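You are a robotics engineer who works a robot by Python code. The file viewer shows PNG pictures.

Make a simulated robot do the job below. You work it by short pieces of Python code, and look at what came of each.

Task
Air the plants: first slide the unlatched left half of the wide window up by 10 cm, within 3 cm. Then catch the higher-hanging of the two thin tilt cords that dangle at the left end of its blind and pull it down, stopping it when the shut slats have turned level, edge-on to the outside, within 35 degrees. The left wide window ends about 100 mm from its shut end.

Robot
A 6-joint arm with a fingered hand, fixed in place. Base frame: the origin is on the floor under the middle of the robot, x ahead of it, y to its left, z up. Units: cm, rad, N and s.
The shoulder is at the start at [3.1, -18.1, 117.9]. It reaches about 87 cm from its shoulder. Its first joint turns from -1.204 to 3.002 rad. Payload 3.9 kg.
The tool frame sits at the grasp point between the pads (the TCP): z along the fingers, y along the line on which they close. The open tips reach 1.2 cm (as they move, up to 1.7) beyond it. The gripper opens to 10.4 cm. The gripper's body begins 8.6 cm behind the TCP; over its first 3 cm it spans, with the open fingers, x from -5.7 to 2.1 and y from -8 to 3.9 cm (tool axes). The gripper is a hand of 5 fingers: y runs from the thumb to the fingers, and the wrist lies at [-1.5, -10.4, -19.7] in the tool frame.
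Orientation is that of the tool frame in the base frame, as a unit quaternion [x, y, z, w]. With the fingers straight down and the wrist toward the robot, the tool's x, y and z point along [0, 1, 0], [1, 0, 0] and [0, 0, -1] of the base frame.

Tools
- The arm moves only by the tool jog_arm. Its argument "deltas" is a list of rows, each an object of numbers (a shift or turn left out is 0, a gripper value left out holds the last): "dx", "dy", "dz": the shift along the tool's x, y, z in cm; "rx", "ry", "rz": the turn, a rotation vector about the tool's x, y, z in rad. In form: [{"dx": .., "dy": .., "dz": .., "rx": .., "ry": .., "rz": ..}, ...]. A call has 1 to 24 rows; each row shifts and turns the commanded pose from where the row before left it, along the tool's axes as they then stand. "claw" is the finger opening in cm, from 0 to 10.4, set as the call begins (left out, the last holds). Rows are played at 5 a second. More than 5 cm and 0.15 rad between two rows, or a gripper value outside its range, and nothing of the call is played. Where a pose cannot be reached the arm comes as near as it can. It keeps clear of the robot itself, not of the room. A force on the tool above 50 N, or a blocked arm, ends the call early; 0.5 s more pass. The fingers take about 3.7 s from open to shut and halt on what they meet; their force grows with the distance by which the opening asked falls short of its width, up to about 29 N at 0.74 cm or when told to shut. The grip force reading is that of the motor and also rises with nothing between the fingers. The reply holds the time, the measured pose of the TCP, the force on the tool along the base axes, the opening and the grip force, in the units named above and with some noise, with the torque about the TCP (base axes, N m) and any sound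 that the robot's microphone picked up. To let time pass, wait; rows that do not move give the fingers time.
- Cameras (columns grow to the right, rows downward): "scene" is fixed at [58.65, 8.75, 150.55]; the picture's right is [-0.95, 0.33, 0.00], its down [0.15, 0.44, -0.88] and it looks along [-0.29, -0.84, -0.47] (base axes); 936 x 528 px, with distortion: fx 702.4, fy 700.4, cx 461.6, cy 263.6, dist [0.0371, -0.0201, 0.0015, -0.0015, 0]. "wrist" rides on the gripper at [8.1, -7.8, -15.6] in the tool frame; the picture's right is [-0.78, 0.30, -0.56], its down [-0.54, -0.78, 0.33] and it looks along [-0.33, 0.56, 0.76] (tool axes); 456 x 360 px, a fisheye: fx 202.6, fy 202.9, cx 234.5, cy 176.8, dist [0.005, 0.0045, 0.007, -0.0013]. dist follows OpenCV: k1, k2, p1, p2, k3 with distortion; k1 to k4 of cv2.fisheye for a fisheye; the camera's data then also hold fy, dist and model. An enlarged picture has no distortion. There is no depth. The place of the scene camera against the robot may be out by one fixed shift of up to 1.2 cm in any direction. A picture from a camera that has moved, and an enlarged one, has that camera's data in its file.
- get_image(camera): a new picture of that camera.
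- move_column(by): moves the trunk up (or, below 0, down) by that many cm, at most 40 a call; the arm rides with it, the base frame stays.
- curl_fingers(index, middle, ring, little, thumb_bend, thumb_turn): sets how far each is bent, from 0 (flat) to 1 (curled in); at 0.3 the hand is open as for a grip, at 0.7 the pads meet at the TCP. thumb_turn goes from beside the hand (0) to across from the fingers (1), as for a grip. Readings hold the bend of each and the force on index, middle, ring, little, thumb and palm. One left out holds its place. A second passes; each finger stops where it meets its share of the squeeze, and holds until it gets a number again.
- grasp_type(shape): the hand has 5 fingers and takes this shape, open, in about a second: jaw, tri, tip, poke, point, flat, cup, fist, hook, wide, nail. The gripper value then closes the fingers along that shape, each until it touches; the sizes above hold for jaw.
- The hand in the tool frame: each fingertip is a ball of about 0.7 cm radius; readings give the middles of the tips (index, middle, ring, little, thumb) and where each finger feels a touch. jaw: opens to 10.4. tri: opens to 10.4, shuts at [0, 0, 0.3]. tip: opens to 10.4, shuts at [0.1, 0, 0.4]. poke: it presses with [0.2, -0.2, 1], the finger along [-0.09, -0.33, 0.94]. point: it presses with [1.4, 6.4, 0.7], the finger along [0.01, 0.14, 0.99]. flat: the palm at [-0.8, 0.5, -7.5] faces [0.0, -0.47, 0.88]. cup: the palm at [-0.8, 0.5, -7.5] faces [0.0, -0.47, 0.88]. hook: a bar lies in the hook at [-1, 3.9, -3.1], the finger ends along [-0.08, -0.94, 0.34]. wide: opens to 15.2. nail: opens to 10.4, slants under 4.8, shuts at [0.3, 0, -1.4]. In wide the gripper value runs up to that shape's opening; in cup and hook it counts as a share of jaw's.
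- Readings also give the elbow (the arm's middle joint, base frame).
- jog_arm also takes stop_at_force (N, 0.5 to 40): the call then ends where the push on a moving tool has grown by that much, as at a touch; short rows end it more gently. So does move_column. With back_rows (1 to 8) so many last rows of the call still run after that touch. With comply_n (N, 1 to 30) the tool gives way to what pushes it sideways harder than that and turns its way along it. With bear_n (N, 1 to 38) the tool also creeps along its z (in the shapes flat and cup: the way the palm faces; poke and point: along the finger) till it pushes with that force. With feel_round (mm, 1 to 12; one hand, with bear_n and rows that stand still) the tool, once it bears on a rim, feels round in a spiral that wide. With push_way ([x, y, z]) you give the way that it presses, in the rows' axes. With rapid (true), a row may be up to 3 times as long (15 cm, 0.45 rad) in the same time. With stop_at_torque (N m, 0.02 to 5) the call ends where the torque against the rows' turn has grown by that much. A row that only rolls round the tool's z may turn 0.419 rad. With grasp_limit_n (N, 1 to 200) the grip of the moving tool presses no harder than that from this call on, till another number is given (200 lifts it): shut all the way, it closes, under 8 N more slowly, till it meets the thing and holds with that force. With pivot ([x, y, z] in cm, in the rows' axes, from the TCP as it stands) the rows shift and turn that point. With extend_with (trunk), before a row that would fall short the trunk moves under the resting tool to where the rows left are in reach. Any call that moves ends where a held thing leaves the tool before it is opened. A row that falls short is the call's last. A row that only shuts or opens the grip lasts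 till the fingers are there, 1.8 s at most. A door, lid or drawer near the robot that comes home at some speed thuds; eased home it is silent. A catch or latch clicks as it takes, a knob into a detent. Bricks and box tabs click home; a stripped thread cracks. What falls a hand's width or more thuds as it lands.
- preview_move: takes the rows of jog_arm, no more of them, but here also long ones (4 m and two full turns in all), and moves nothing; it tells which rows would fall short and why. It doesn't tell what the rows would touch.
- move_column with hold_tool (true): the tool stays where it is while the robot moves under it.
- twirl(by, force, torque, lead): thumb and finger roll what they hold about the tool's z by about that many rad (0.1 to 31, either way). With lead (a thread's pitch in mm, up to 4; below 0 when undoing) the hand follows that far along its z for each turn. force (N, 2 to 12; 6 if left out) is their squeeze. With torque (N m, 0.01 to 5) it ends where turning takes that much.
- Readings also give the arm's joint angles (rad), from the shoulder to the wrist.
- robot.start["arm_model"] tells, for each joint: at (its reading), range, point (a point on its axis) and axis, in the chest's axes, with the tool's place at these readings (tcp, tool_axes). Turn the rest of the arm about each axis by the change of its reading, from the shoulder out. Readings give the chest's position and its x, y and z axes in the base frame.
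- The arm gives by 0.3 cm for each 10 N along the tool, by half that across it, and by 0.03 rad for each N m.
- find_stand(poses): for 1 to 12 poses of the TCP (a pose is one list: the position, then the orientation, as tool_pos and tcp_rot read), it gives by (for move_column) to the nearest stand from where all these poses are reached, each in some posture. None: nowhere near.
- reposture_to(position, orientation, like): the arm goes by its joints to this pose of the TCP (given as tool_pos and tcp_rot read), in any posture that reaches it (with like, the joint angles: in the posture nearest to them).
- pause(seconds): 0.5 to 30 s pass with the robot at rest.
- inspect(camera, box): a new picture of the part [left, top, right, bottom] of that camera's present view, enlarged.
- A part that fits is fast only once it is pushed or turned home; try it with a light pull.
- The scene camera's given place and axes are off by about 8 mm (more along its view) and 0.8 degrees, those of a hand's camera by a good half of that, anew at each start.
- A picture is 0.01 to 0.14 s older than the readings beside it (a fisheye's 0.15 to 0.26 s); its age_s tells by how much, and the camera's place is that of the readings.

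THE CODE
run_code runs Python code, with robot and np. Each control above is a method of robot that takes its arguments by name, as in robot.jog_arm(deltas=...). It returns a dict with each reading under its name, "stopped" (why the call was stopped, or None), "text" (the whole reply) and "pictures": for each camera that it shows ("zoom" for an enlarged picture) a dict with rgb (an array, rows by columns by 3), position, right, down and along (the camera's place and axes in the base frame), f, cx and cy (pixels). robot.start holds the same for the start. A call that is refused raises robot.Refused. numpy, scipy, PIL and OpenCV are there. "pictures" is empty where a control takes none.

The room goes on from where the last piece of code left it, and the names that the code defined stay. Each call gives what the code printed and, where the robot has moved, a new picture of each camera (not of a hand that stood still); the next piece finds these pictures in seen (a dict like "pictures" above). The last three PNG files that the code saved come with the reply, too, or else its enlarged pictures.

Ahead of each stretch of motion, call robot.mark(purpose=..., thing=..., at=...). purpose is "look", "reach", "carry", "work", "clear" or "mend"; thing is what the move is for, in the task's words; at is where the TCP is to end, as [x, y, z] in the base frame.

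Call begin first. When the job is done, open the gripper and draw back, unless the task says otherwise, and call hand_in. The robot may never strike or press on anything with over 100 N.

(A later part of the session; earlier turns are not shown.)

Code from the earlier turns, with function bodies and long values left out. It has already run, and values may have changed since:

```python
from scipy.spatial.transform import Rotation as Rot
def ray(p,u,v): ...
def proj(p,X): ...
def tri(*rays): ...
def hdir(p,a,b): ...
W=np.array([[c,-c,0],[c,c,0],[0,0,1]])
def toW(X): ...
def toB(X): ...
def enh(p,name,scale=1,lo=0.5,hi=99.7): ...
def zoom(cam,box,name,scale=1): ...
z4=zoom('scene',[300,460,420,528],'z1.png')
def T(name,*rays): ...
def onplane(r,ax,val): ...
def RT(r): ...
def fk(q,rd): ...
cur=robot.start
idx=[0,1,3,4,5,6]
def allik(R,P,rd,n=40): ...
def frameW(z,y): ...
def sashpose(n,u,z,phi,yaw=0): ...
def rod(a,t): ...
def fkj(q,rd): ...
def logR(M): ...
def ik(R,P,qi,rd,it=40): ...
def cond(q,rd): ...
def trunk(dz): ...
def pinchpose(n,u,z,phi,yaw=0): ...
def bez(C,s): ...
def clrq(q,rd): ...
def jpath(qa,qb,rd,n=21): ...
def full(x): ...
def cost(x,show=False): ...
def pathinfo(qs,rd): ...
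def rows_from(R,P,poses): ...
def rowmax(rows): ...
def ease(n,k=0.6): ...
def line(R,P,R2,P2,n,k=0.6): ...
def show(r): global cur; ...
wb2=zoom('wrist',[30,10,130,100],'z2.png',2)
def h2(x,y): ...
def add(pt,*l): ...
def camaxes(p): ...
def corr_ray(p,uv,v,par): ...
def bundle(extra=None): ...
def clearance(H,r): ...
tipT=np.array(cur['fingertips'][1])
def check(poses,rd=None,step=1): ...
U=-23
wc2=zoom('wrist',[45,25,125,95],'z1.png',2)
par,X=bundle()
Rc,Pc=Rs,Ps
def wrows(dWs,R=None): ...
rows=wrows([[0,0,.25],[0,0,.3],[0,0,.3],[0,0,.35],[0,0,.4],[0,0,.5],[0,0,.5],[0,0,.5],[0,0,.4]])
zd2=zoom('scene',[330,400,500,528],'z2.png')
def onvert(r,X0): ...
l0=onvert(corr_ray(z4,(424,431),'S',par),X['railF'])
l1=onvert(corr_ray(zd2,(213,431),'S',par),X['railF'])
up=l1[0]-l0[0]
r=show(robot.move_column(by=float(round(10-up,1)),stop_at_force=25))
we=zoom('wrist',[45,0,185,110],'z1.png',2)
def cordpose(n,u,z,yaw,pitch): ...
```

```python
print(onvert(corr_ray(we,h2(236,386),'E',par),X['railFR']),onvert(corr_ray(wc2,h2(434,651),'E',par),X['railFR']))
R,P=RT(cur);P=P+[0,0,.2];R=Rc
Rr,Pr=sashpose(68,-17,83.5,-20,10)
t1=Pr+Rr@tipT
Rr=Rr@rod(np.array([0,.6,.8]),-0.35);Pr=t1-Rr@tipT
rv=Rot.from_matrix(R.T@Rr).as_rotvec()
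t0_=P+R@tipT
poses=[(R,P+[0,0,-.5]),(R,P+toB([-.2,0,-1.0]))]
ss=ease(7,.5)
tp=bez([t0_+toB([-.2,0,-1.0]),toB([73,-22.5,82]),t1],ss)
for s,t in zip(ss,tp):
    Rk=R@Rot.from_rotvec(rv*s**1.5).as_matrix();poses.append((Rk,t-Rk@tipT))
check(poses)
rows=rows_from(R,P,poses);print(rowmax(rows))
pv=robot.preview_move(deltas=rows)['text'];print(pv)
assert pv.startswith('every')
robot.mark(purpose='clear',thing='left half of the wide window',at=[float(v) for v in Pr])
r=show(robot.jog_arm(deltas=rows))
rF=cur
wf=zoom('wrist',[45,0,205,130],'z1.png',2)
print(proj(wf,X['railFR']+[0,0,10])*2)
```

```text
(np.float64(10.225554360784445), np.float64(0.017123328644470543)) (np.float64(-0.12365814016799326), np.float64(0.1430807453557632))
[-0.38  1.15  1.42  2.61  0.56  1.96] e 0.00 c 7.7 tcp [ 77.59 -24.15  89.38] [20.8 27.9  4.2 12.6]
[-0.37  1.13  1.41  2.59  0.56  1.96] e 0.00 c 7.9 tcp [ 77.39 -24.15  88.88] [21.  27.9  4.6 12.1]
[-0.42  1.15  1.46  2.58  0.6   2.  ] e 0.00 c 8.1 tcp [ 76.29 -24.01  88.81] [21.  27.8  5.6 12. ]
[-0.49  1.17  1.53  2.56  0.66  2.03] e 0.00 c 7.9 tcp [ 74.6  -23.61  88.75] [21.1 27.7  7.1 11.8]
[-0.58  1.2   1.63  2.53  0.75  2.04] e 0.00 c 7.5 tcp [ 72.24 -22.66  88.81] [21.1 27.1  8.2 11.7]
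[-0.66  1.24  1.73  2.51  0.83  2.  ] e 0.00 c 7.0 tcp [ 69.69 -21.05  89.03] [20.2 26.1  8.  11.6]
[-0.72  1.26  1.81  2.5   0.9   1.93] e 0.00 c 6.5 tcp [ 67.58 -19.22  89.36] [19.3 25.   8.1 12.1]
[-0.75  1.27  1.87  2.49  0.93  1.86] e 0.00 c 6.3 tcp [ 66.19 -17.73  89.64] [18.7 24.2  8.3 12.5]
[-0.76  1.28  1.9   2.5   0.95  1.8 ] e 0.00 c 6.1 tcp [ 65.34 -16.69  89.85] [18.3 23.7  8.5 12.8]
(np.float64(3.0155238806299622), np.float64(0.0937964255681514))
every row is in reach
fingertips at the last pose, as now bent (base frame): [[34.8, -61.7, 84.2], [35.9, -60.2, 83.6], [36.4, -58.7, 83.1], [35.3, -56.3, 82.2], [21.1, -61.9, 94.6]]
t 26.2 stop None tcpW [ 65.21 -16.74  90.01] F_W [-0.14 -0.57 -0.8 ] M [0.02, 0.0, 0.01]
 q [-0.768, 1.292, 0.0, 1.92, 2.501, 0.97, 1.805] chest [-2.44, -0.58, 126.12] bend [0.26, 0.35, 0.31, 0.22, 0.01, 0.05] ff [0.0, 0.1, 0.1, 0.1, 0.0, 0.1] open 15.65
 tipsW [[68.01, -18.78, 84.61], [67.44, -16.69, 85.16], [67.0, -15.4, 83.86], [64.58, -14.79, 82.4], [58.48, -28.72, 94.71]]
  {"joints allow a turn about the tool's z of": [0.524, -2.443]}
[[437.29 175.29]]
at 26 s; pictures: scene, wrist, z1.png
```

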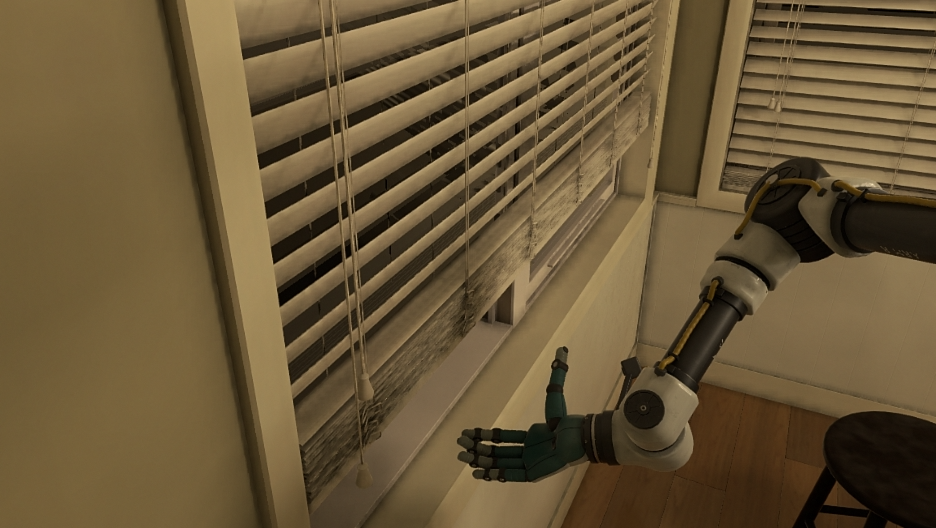

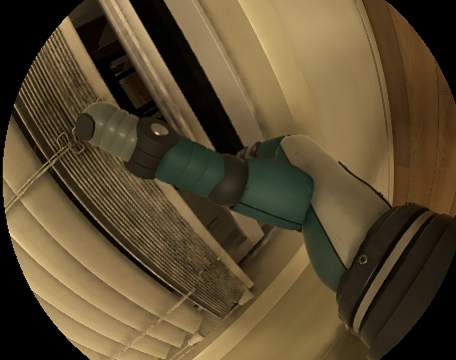

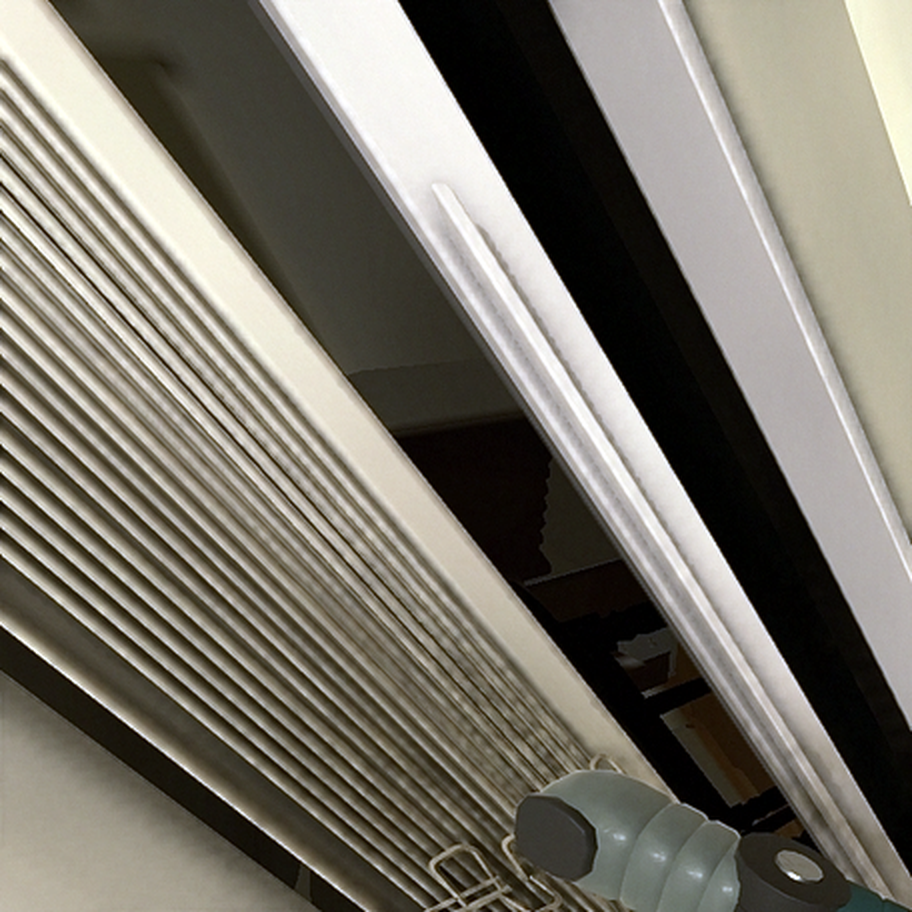

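```python
print('sash up',onvert(corr_ray(wf,h2(431,187),'E',par),X['railFR']))
YAW,PIT,ZG=48,-15,110.3
Rg,Pg=cordpose(70.1,1.08,ZG,YAW,PIT)
robot.mark(purpose='reach',thing='higher-hanging tilt cord',at=[float(v) for v in Pg])
r=show(robot.grasp_type(shape='tip'))
print(r['fingertips'])
print(((np.array(r['fingertips'])@Rg.T+Pg)@W.T))
```

```text
sash up (np.float64(10.124397801202527), np.float64(0.4193676709943676))
t 27.1 stop None tcpW [ 65.22 -16.74  90.03] F_W [-0.71  0.   -0.1 ] M [0.02, 0.01, 0.01]
 q [-0.768, 1.292, 0.0, 1.92, 2.501, 0.972, 1.808] chest [-2.44, -0.58, 126.12] bend [0.31, 0.92, 0.92, 0.92, 0.34, 0.9] ff [0.1, 0.0, 0.0, 0.1, 0.1, 0.0] open 9.13
 tipsW [[67.81, -17.98, 84.81], [60.83, -17.49, 88.67], [59.93, -16.1, 88.32], [59.18, -15.2, 87.96], [63.14, -16.37, 95.77]]
[[0.1, 5.95, 0.21], [-0.93, -0.39, -4.55], [-2.54, -0.72, -4.94], [-3.68, -0.88, -5.38], [0.99, -6.04, 0.07]]
[[ 74.43  -3.   110.26]
 [ 66.82  -1.98 108.04]
 [ 66.6   -1.73 106.38]
 [ 66.4   -1.72 105.17]
 [ 65.28   4.75 111.09]]
at 27 s; pictures: scene, wrist
```

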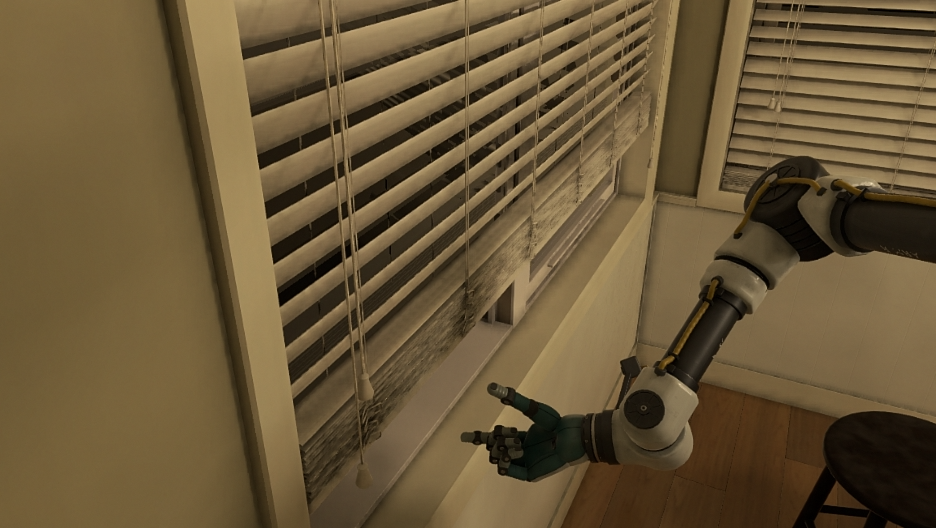

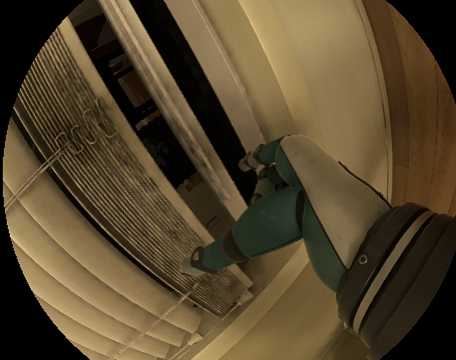

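```python
handpts=np.array([[0.1,4,.5,.9],[1,4.5,-3.3,1],[0.5,-4,.3,.9],[-1.1,1.5,-2.5,1.3],[-4.5,1,-3.5,1.3],[1,-4,-6,1.5],[1.3,3,-7.5,1.3],[-4.6,3,-8,1.3],[8.1,-8.5,-17,3.5],[-1.5,-5.5,-14.5,3.5],[-1.5,-10.4,-19.7,5.5]])
appr=toB([np.cos(np.radians(YAW)),np.sin(np.radians(YAW)),0])
Pp=Pg-3.5*appr
R,P=RT(cur)
rv=Rot.from_matrix(R.T@Rg).as_rotvec();print(np.linalg.norm(rv))
ss=ease(15)
tp=bez([P,toB([63.5,-8.5,104]),Pp],ss)
poses=[(R@Rot.from_rotvec(rv*s).as_matrix(),t) for s,t in zip(ss,tp)]
check(poses)
rows=rows_from(R,P,poses);print(rowmax(rows))
pv=robot.preview_move(deltas=rows_from(R,P,poses+[(Rg,Pg),(Rg,Pg-[0,0,7])]))['text'];print(pv)
assert pv.startswith('every') and rowmax(rows)[1]<.15
r=show(robot.jog_arm(deltas=rows,claw=2.4))
print(r['fingertips'])
rG=cur
wg=zoom('wrist',[170,130,280,240],'z1.png',2)
zg=zoom('scene',[330,300,450,410],'z2.png')
```

```text
1.1648363888079731
[-0.76  1.29  1.92  2.5   0.98  1.77] e 0.00 c 6.0 tcp [ 65.13 -16.29  90.8 ] [16.  23.4  6.7 16.8]
[-0.76  1.31  1.95  2.52  1.02  1.74] e 0.00 c 5.7 tcp [ 65.03 -15.72  91.74] [15.4 23.   6.2 17.8]
[-0.76  1.34  1.98  2.53  1.07  1.69] e 0.00 c 5.3 tcp [ 64.92 -14.96  92.99] [14.7 22.4  5.7 18.9]
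[-0.76  1.37  2.01  2.55  1.14  1.62] e 0.00 c 4.9 tcp [ 64.8  -13.96  94.6 ] [13.7 21.7  5.5 20. ]
[-0.75  1.4   2.05  2.56  1.21  1.52] e 0.00 c 4.5 tcp [ 64.72 -12.71  96.54] [12.4 20.8  5.4 21.3]
[-0.72  1.43  2.09  2.57  1.27  1.41] e 0.00 c 4.2 tcp [ 64.72 -11.25  98.71] [11.1 19.4  5.3 22.8]
[-0.68  1.44  2.12  2.56  1.32  1.26] e 0.00 c 4.1 tcp [ 64.84  -9.68 100.95] [ 9.6 17.7  5.  24.5]
[-0.63  1.43  2.14  2.55  1.34  1.11] e 0.00 c 4.1 tcp [ 65.08  -8.08 103.08] [ 8.2 16.   4.6 26.2]
[-0.58  1.41  2.15  2.52  1.34  0.96] e 0.00 c 4.3 tcp [ 65.45  -6.57 104.98] [ 7.  14.3  4.1 27.8]
[-0.53  1.39  2.15  2.49  1.33  0.82] e 0.00 c 4.4 tcp [ 65.88  -5.23 106.56] [ 5.9 12.9  3.6 29.3]
[-0.48  1.36  2.15  2.46  1.3   0.71] e 0.00 c 4.7 tcp [ 66.33  -4.11 107.78] [ 5.  11.6  3.1 30.6]
[-0.44  1.34  2.14  2.44  1.28  0.62] e 0.00 c 4.9 tcp [ 66.73  -3.24 108.68] [ 4.4 10.6  2.7 31.6]
[-0.42  1.32  2.13  2.42  1.25  0.55] e 0.00 c 5.1 tcp [ 67.07  -2.6  109.32] [ 4.   9.9  2.4 32.3]
[-0.4   1.31  2.13  2.41  1.23  0.5 ] e 0.00 c 5.2 tcp [ 67.33  -2.13 109.77] [ 3.7  9.4  2.1 32.9]
[-0.38  1.3   2.12  2.39  1.21  0.47] e 0.00 c 5.3 tcp [ 67.55  -1.75 110.11] [ 3.3  8.9  1.9 33.3]
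(np.float64(2.7382634836062887), np.float64(0.12390932484831921))
every row is in reach
fingertips at the last pose, as now bent (base frame): [[50.5, -54.9, 103.1], [45.8, -48.8, 100.9], [45.4, -48.5, 99.1], [45.1, -48.5, 97.9], [49.9, -43.0, 103.0]]
t 32.9 stop None tcpW [ 67.51  -1.82 110.16] F_W [ 0.14 -0.57  0.5 ] M [-0.04, 0.01, -0.02]
 q [-0.382, 1.309, 0.0, 2.135, 2.396, 1.236, 0.463] chest [-2.39, -0.46, 126.11] bend [0.61, 0.93, 0.95, 0.96, 0.61, 1.0] ff [0.0, 0.0, 0.0, 0.0, 0.0, 0.1] open 2.46
 tipsW [[69.24, -2.78, 110.29], [64.21, -4.73, 108.01], [63.89, -4.81, 106.34], [63.57, -4.98, 104.93], [66.21, -0.23, 110.24]]
  {"joints allow a turn about the tool's z of": [0.349, -2.967]}
[[0.0, 1.93, 0.47], [-0.91, -0.48, -4.79], [-2.45, -0.67, -5.49], [-3.72, -0.79, -6.2], [0.0, -2.03, 0.31]]
at 33 s; pictures: scene, wrist, z1.png, z2.png
```

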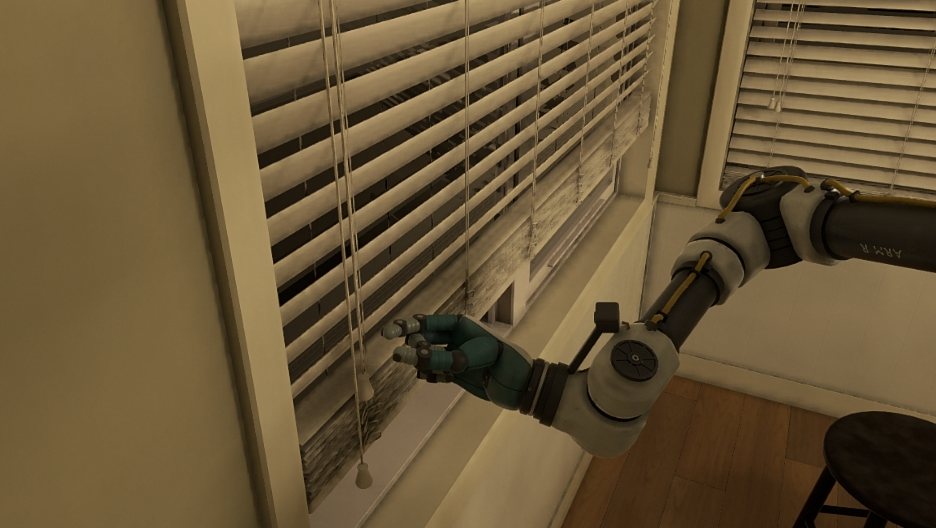

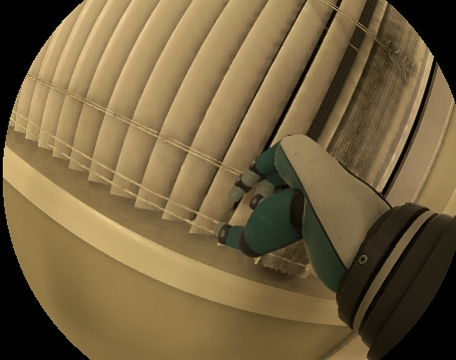

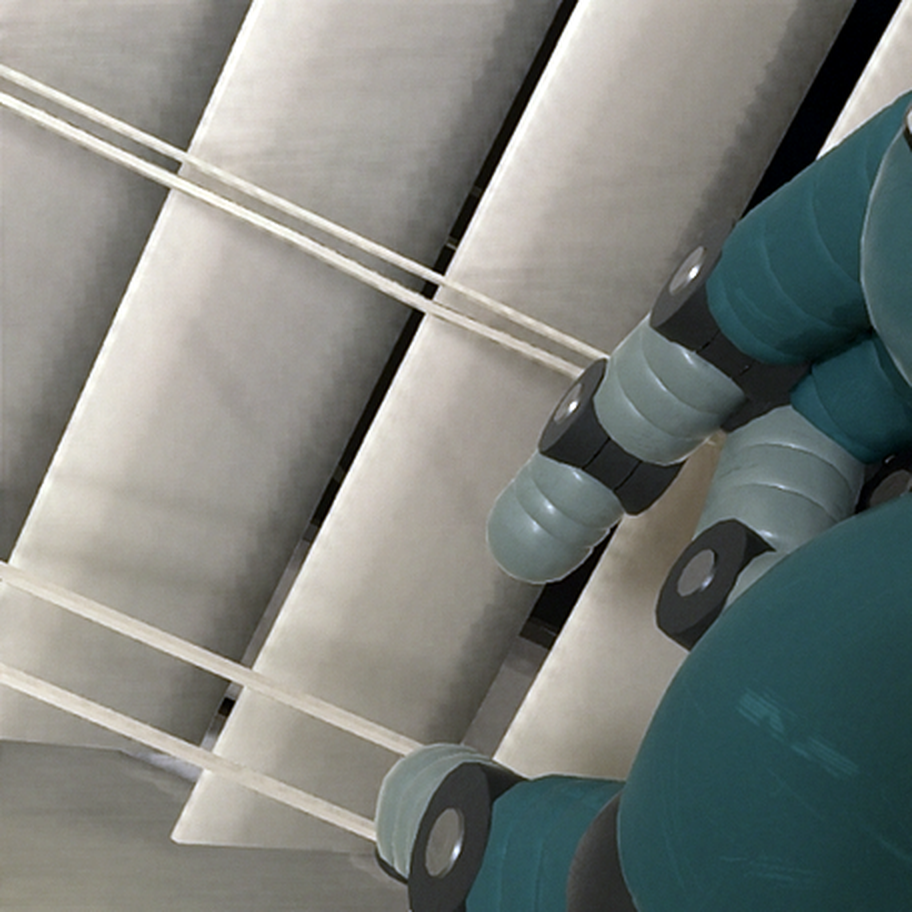

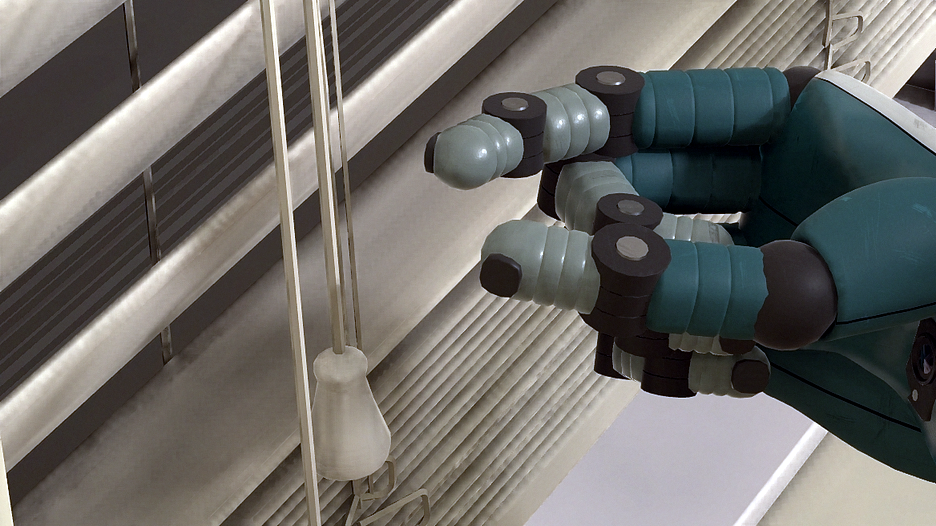

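```python
R,P=RT(cur);tipsG=np.array(cur['fingertips'])@R.T+P
oz=np.array([[464,157],[519,258]])-proj(zg,tipsG[[0,4]]);ow=np.array([h2(540,530),h2(440,807)])-proj(wg,tipsG[[0,4]])
print(oz,ow,zg['f'],wg['f'])
def plane(p,a,b,off):
    o,d1=ray(p,*(np.array(a)-off));_,d2=ray(p,*(np.array(b)-off));n=np.cross(d1,d2);n/=np.linalg.norm(n);return n,n@o
def cordat(pl,z):
    A=np.array([pl[0][0],pl[1][0],[0,0,1]]);return np.linalg.solve(A,[pl[0][1],pl[1][1],z])
hi=cordat([plane(zg,(311,0),(339,350),oz.mean(0)),plane(wg,h2(0,570),h2(415,750),ow.mean(0))],110.3)
lo=cordat([plane(zg,(267,0),(314,525),oz.mean(0)),plane(wg,h2(0,672),h2(374,832),ow.mean(0))],110.3)
print(toW(hi),toW(lo),R.T@(hi-P),R.T@(lo-P))
wg2=zoom('wrist',[70,140,230,260],'z1.png',2)
zs0=zoom('scene',[230,0,680,330],'z2.png')
# slat tilt from the left end of the lowest hanging slat (view B)
for a,b in (((497,741),(590,727)),((260,709),(350,698))):
    A=onplane(corr_ray(wb2,h2(*a),'B',par),1,7.15);B=onplane(corr_ray(wb2,h2(*b),'B',par),1,7.15);print(A,B,np.degrees(np.arctan2(A[2]-B[2],B[0]-A[0])))
```

```text
[[ 47.04 -11.77]
 [ 41.85 -11.37]] [[ -9.1  -13.51]
 [-12.39 -19.3 ]] 3354.4 791.0
[ 69.93   1.18 110.3 ] [ 69.91   2.59 110.3 ] [-0.88 -0.23  3.75] [-1.16 -1.19  4.74]
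[ 74.97   7.15 107.63] [ 76.06   7.15 105.52] 62.706702553533624
[ 75.11   7.15 112.27] [ 75.96   7.15 110.72] 61.44590834020644
at 33 s; pictures: z1.png, z2.png
```

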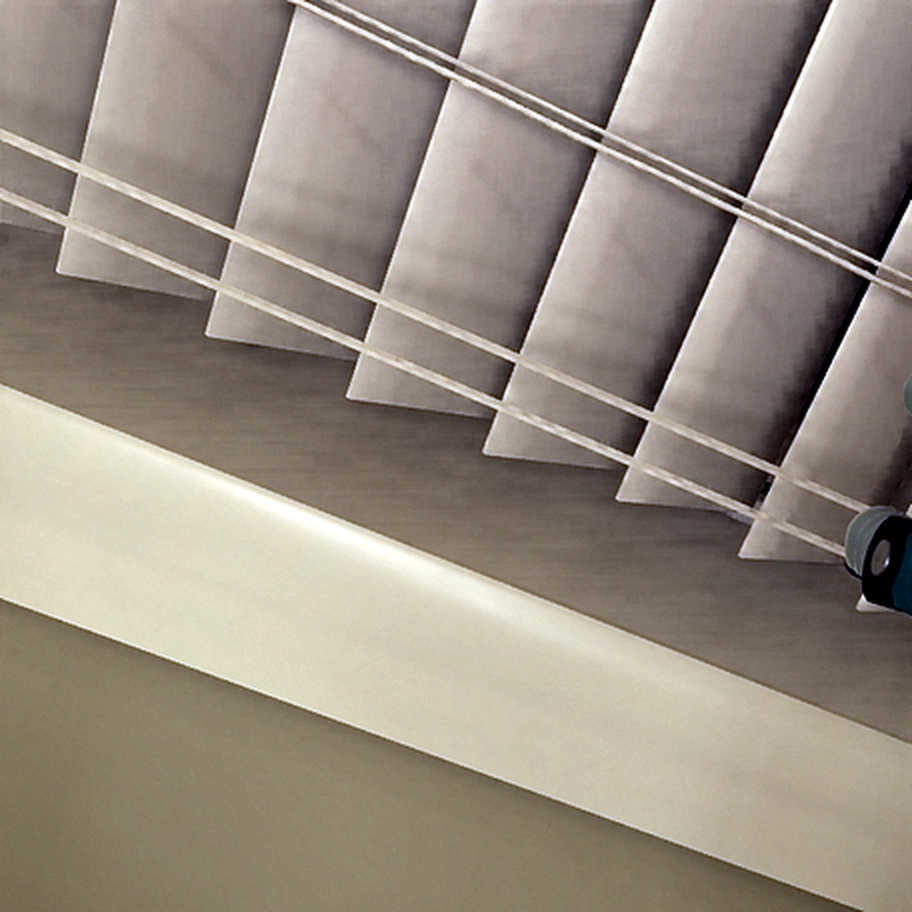

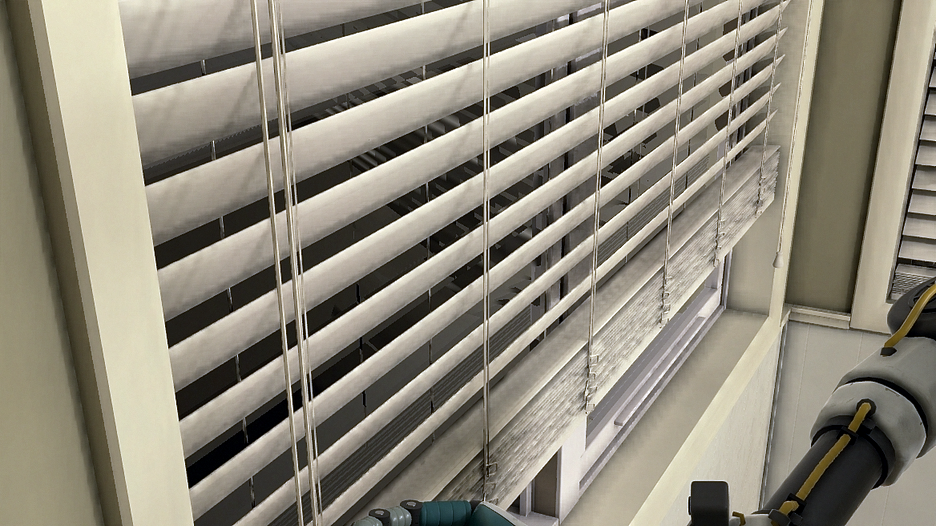

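```python
tgt=toB([69.97,1.16,110.3])
d=toW(tgt-(P+R@np.array([0,-0.05,0.35])));d[2]=0;print(d)
rows=wrows([d*k for k in np.diff(np.r_[0,ease(5,.5)])],Rg)
r=show(robot.jog_arm(deltas=rows))
wh=zoom('wrist',[190,150,270,240],'z1.png',2)
zh2=zoom('scene',[320,300,420,400],'z2.png')
R,P=RT(cur);print(R.T@(tgt-P),r['fingertips'])
```

```text
[2.27 2.69 0.  ]
t 34.3 stop None tcpW [ 69.94   0.81 109.88] F_W [-0.35  0.21 -0.3 ] M [-0.04, -0.02, 0.01]
 q [-0.182, 1.084, 0.0, 2.04, 2.381, 1.033, 0.26] chest [-2.38, -0.45, 126.11] bend [0.61, 0.93, 0.95, 0.96, 0.61, 1.0] ff [0.0, 0.1, 0.0, 0.0, 0.1, 0.0] open 2.46
 tipsW [[71.67, -0.15, 110.01], [66.64, -2.1, 107.73], [66.32, -2.18, 106.06], [66.0, -2.35, 104.65], [68.64, 2.4, 109.96]]
  {"joints allow a turn about the tool's z of": [0.524, -3.491]}
[ 0.33 -0.21  0.38] [[0.0, 1.93, 0.47], [-0.91, -0.48, -4.79], [-2.45, -0.67, -5.49], [-3.72, -0.79, -6.2], [0.0, -2.03, 0.31]]
at 34 s; pictures: scene, wrist, z1.png, z2.png
```

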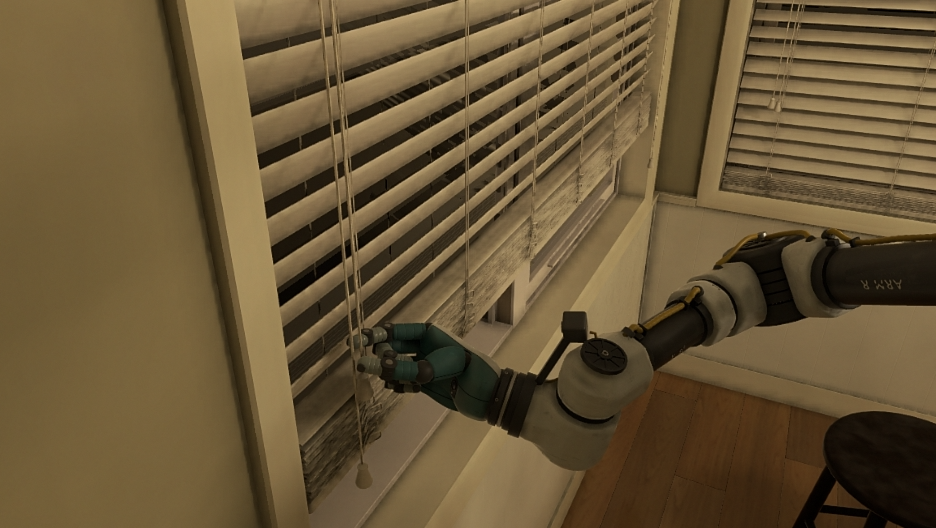

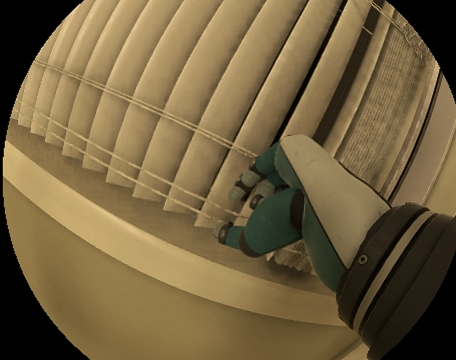

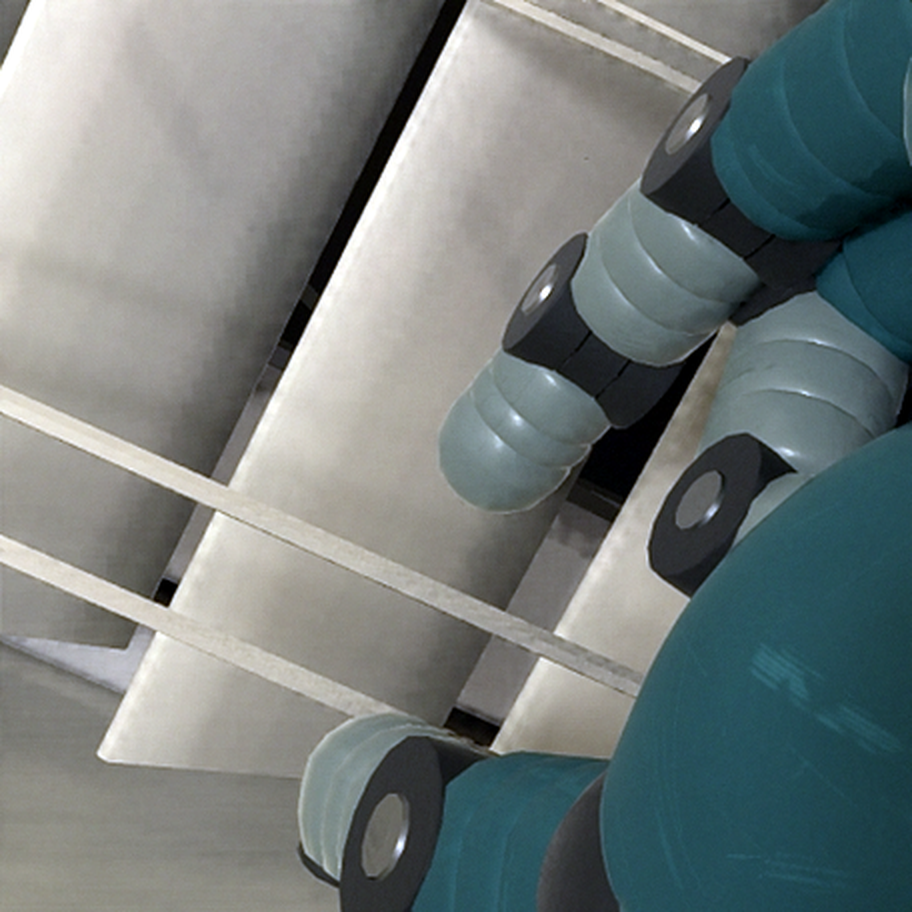

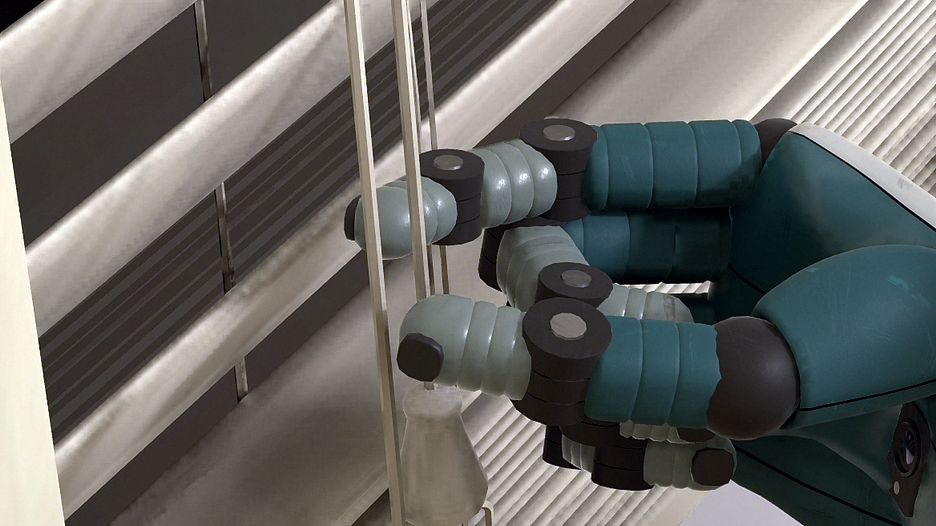

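```python
r=show(robot.jog_arm(deltas=[{'dx':0.0}]*3,claw=0.0,grasp_limit_n=16))
print(r['fingertips'],r['finger_force'])
wi=zoom('wrist',[190,150,270,240],'z1.png',2)
zi=zoom('scene',[320,300,420,400],'z2.png')
```

```text
t 36.1 stop None tcpW [ 69.76   1.19 109.81] F_W [-4.38  2.97  0.3 ] M [0.05, 0.0, 0.06]
 q [-0.183, 1.084, 0.0, 2.042, 2.381, 1.031, 0.262] chest [-2.26, -0.43, 125.95] bend [0.71, 0.96, 0.99, 1.0, 0.7, 1.0] ff [9.4, 0.0, 0.0, 0.0, 15.2, 0.0] open 0.07
 tipsW [[70.17, 1.16, 110.3], [66.29, -2.14, 107.61], [65.59, -2.28, 105.86], [65.41, -2.36, 104.64], [69.42, 1.86, 109.96]]
  {'mean force': [-0.45, 1.92, -0.04], 'touch': [[0.36, 0.0, 0.04], None, None, None, [0.0, -0.44, 0.22]], "joints allow a turn about the tool's z of": [0.524, -3.491]}
[[0.41, 0.32, 0.37], [-0.87, -0.35, -5.21], [-2.41, -0.78, -6.22], [-3.54, -0.86, -6.71], [0.08, -0.71, 0.3]] 15.3
at 36 s; pictures: scene, wrist, z1.png, z2.png
```

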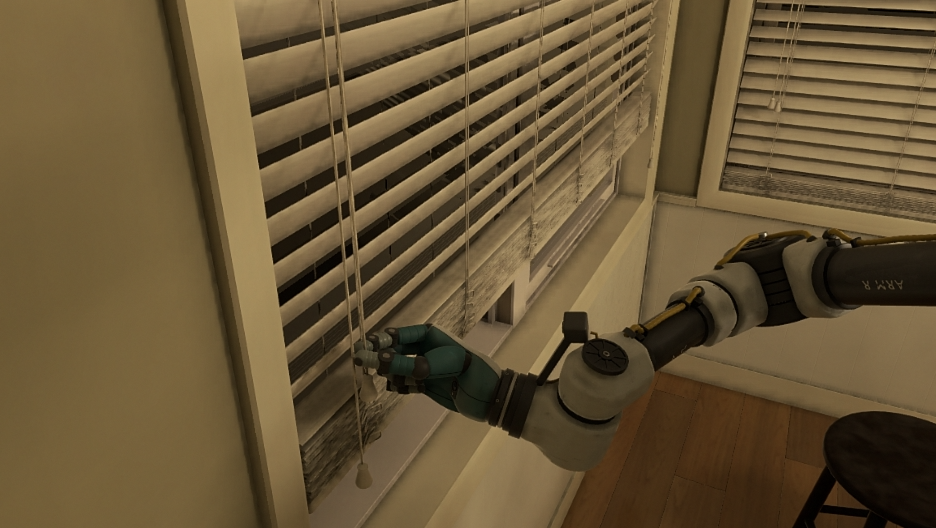

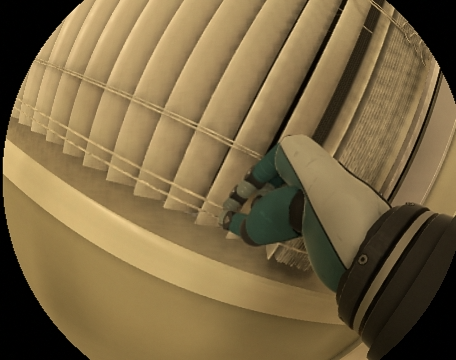

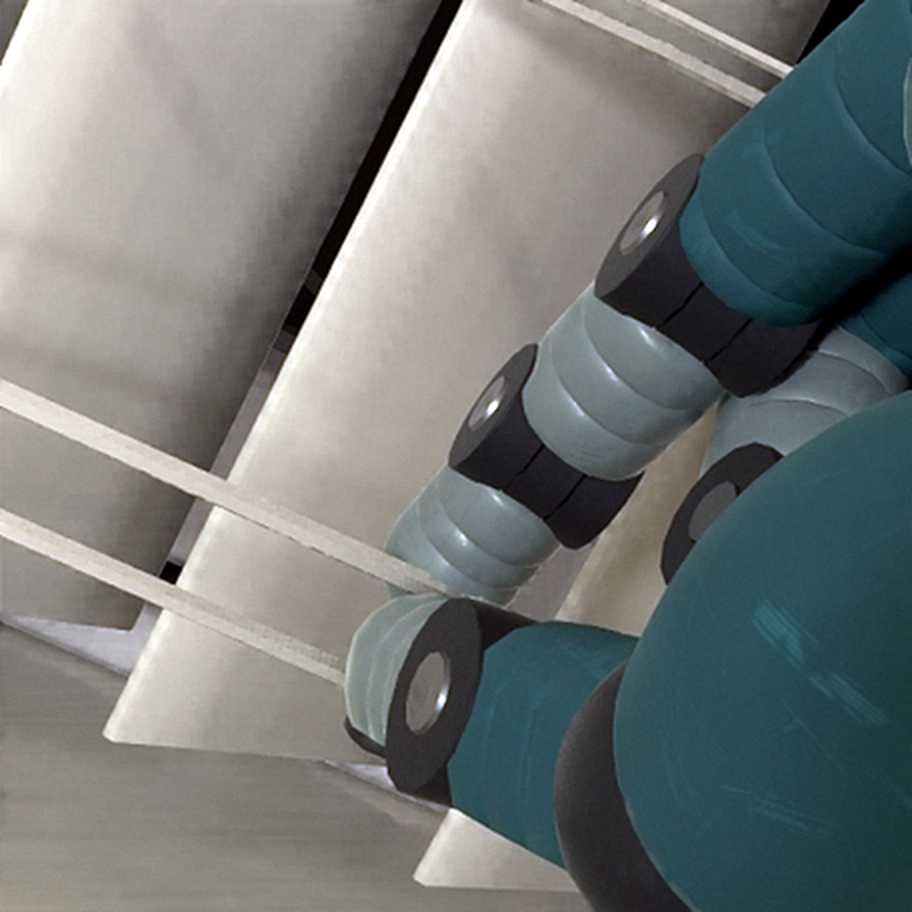

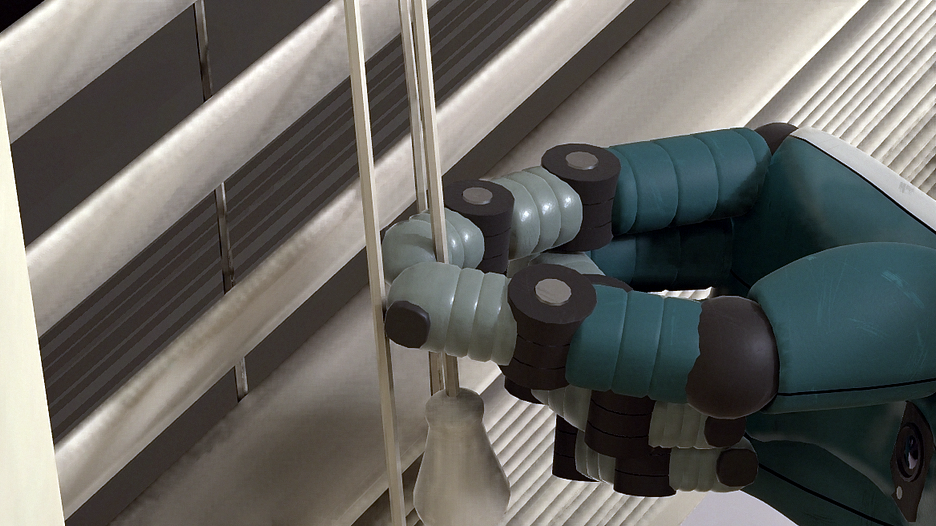

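```python
robot.mark(purpose='work',thing='higher-hanging tilt cord',at=[float(v) for v in np.array(cur['tool_pos'])-[0,0,5.5]])
r=show(robot.jog_arm(deltas=wrows([[0,0,-k] for k in (.2,.3,.4,.45,.45,.4,.3)],Rg),stop_at_force=15))
print(r['fingertips'],r['finger_force'])
wj=zoom('wrist',[110,140,270,260],'z1.png',2)
zj=zoom('scene',[310,320,430,500],'z2.png')
```

```text
t 38.0 stop None tcpW [ 69.81   1.43 108.18] F_W [-3.82  5.8  13.  ] M [-0.05, 0.0, -0.01]
 q [-0.164, 0.986, 0.0, 1.995, 2.295, 0.963, 0.253] chest [-2.4, -0.12, 125.97] bend [0.72, 1.0, 1.0, 1.0, 0.71, 0.99] ff [9.7, 0.0, 0.0, 0.1, 20.4, 0.0] open 0.03
 tipsW [[69.96, 1.52, 108.45], [66.03, -2.37, 105.73], [65.69, -2.39, 104.02], [65.56, -2.47, 102.74], [69.36, 1.86, 108.79]]
  {'touch': [[0.39, 0.04, -0.35], None, None, None, [0.6, -0.22, -0.03]], "joints allow a turn about the tool's z of": [0.524, -3.665]}
[[0.21, 0.06, 0.24], [-0.91, -0.3, -5.81], [-2.49, -0.56, -6.5], [-3.68, -0.62, -6.99], [0.59, -0.61, 0.19]] 15.5
at 38 s; pictures: scene, wrist, z1.png, z2.png
```

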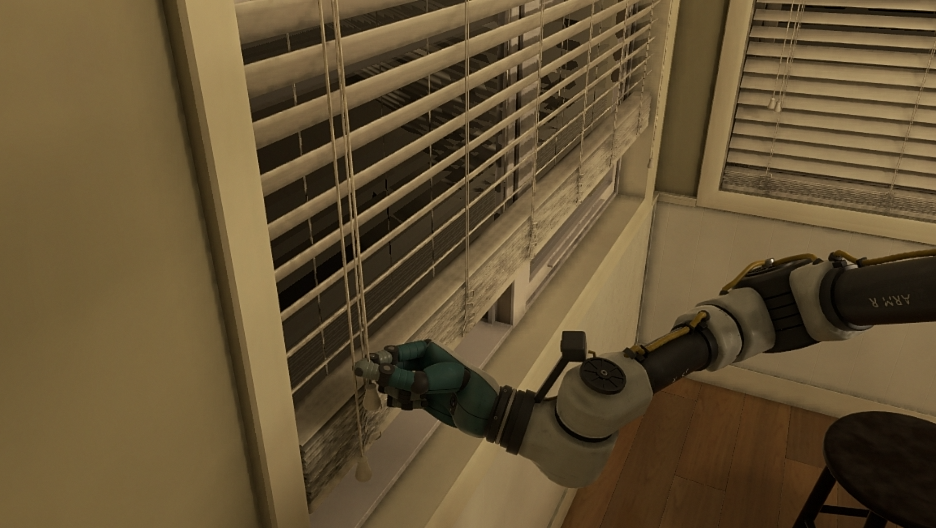

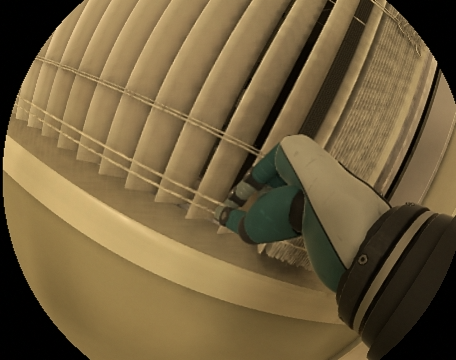

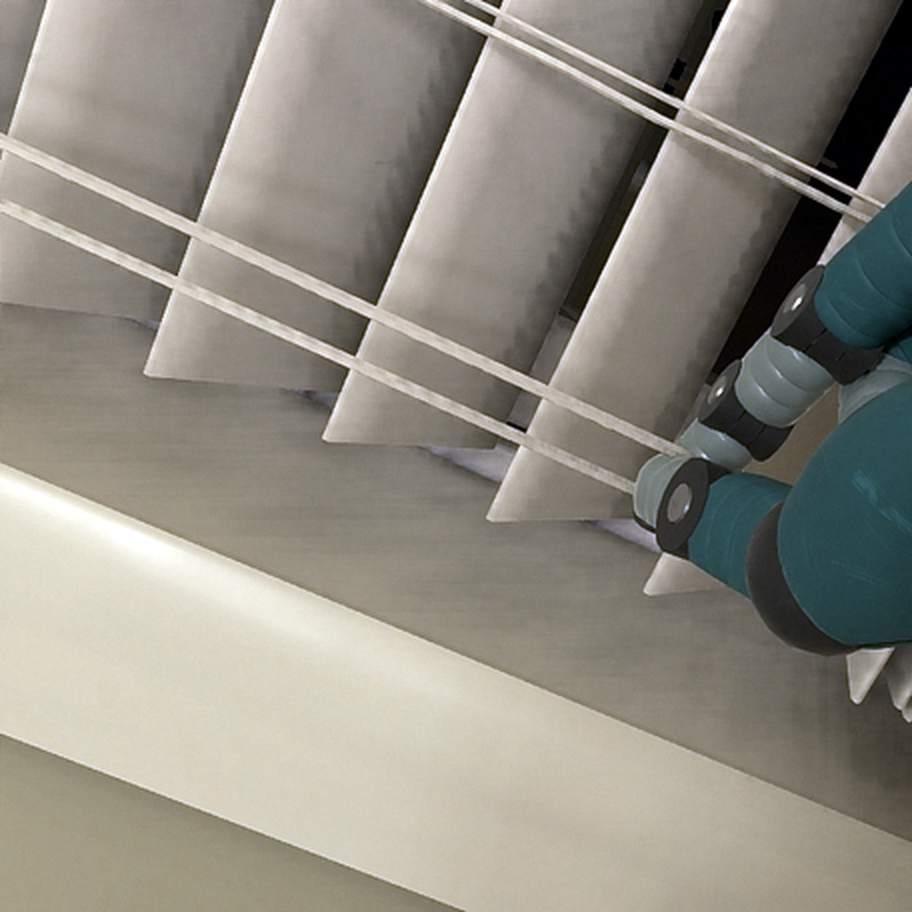

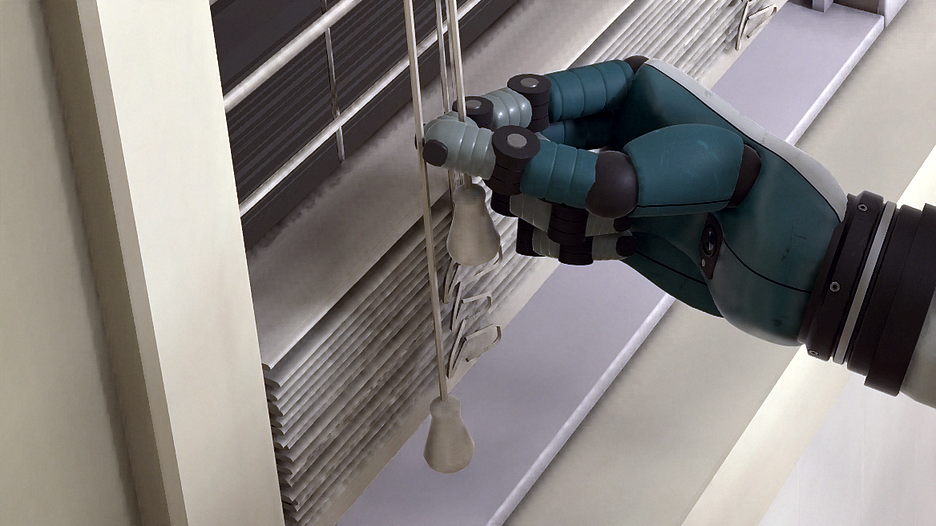

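```python
def slat(p,a,b):
    A=onplane(corr_ray(p,h2(*a),'E',par),1,7.15);B=onplane(corr_ray(p,h2(*b),'E',par),1,7.15);print(A,B,np.degrees(np.arctan2(A[2]-B[2],B[0]-A[0])).round(1))
slat(wh,(98,761),(300,777));slat(wg2,(483,455),(620,468))
slat(wj,(322,441),(495,447));slat(wj,(486,520),(630,518));slat(wj,(144,376),(335,392))
print('lo',onvert(corr_ray(zj,(443,400),'S',par),X['lotop']),onvert(corr_ray(z4,(485,35),'S',par),X['lotop']))
print('hi',onvert(corr_ray(zj,(468,187),'S',par),X['hitop']),onvert(corr_ray(zi,(452,396),'S',par),X['hitop']))
zj2=zoom('scene',[340,335,410,415],'z2.png')
wj2=zoom('wrist',[200,180,260,240],'z1.png',2)
print(cur['text'])
```

```text
[ 75.18   7.15 111.8 ] [ 76.86   7.15 109.07] 58.3
[ 74.69   7.15 121.08] [ 77.22   7.15 117.3 ] 56.2
[ 75.14   7.15 116.13] [ 78.8    7.15 112.24] 46.7
[ 74.85   7.15 111.51] [ 78.22   7.15 107.75] 48.2
[ 74.55   7.15 120.48] [ 77.82   7.15 116.88] 47.7
lo (np.float64(1.0284182843623733), np.float64(0.031108371434475746)) (np.float64(-0.02088015539145884), np.float64(0.013662479398897203))
hi (np.float64(-1.354261235978749), np.float64(0.6347708138258524)) (np.float64(-0.25892836190015533), np.float64(0.37718588905429196))
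t: 38.0
tool_pos: [50.37, -48.35, 108.18]
tcp_rot: [0.604, 0.021, 0.797, -0.018]
wrist_force: [1.4, 6.8, 13.0]
moment: [-0.05, 0.0, -0.01]
opening: 0.03
finger_force: 15.5
shape: tip
bend: [0.72, 1.0, 1.0, 1.0, 0.71, 0.99]
finger forces: [9.7, 0.0, 0.0, 0.1, 20.4, 0.0]
fingertips: [[0.21, 0.06, 0.24], [-0.91, -0.3, -5.81], [-2.49, -0.56, -6.5], [-3.68, -0.62, -6.99], [0.59, -0.61, 0.19]]
touch: [[0.39, 0.04, -0.35], -, -, -, [0.6, -0.22, -0.03]]
joint angles: [-0.164, 0.986, 0.0, 1.995, 2.295, 0.963, 0.253]
elbow: [1.22, -45.91, 107.24]
joints allow a turn about the tool's z of: [0.524, -3.665]
trunk travel left (down, up): [-36.5, 9.3]
chest position: [-2.4, -0.12, 125.97]
chest axes: [[0.9997, 0.0002, -0.0236], [-0.0001, 1.0, 0.0011], [0.0236, -0.001, 0.9997]]
at 38 s; pictures: z2.png, z1.png
```

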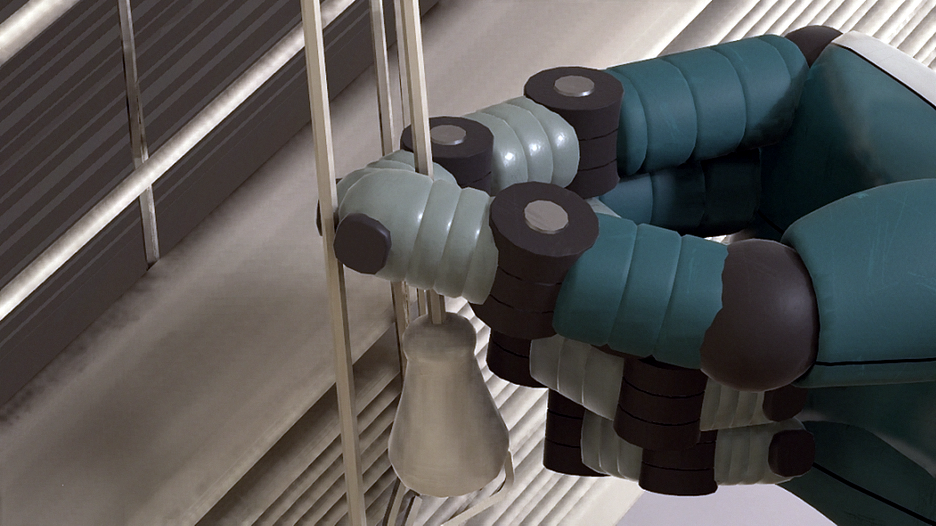

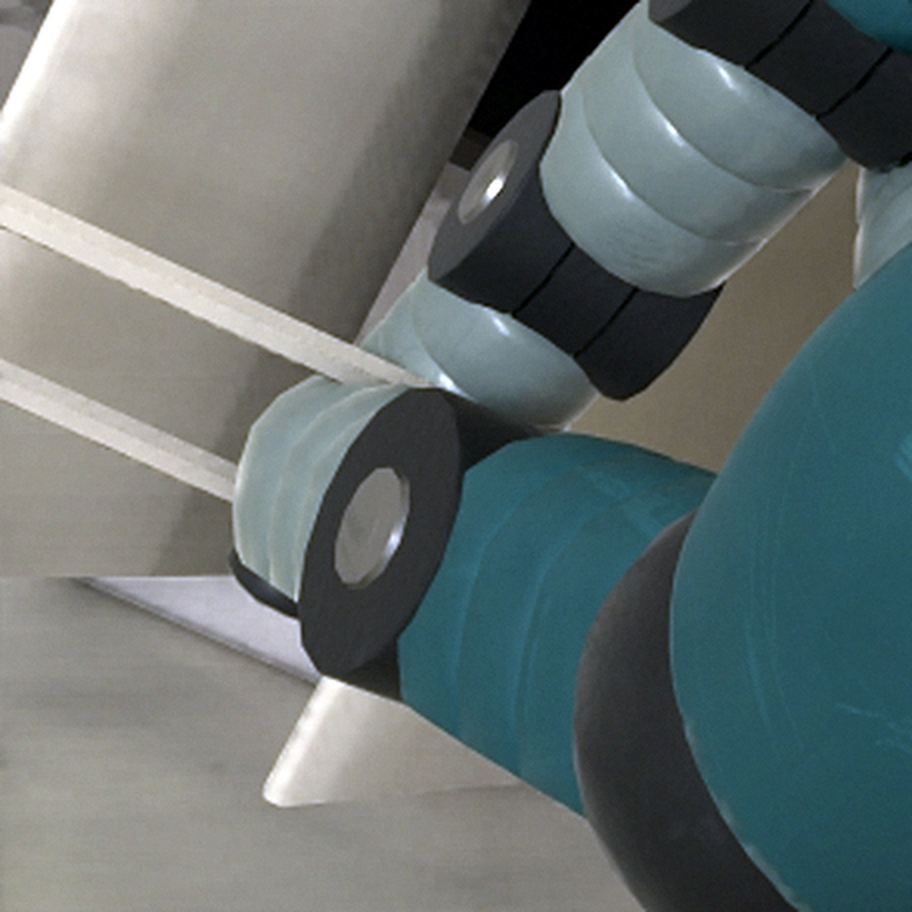

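```python
g=robot.get_image(camera='wrist');print(g['text'])
ozz=oz.mean(0)*zj2['f']/zg['f'];oww=ow.mean(0)*wj2['f']/wg['f']
R,P=RT(cur)
hi2=cordat([plane(zj2,(408,0),(438,320),ozz),plane(wj2,h2(0,205),h2(400,381),oww)],108.4)
lo2=cordat([plane(zj2,(310,0),(356,525),ozz),plane(wj2,h2(0,378),h2(235,485),oww)],108.4)
print(toW(hi2),toW(lo2),R.T@(hi2-P),R.T@(lo2-P))
ozz=oz.mean(0)*zi['f']/zg['f'];oww=ow.mean(0)*wi['f']/wg['f']
print(toW(cordat([plane(zi,(421,0),(452,394),ozz),plane(wi,h2(0,394),h2(420,582),oww)],110)),toW(cordat([plane(zi,(351,0),(399,525),ozz),plane(wi,h2(0,522),h2(345,675),oww)],110)))
print(toW(cordat([plane(zh2,(399,0),(429,388),ozz),plane(wh,h2(0,399),h2(640,685),oww)],110)),toW(cordat([plane(zh2,(351,0),(399,525),ozz),plane(wh,h2(0,550),h2(370,711),oww)],110)))
```

```text
taken
[ 69.25   1.05 108.4 ] [ 69.98   2.53 108.4 ] [ 0.39 -0.16 -0.56] [-0.03 -0.6   0.96]
[ 69.56   1.04 110.  ] [ 70.01   2.47 110.  ]
[ 70.02   1.12 110.  ] [ 69.97   2.51 110.  ]
at 38 s; pictures: none, as the robot has not moved
```

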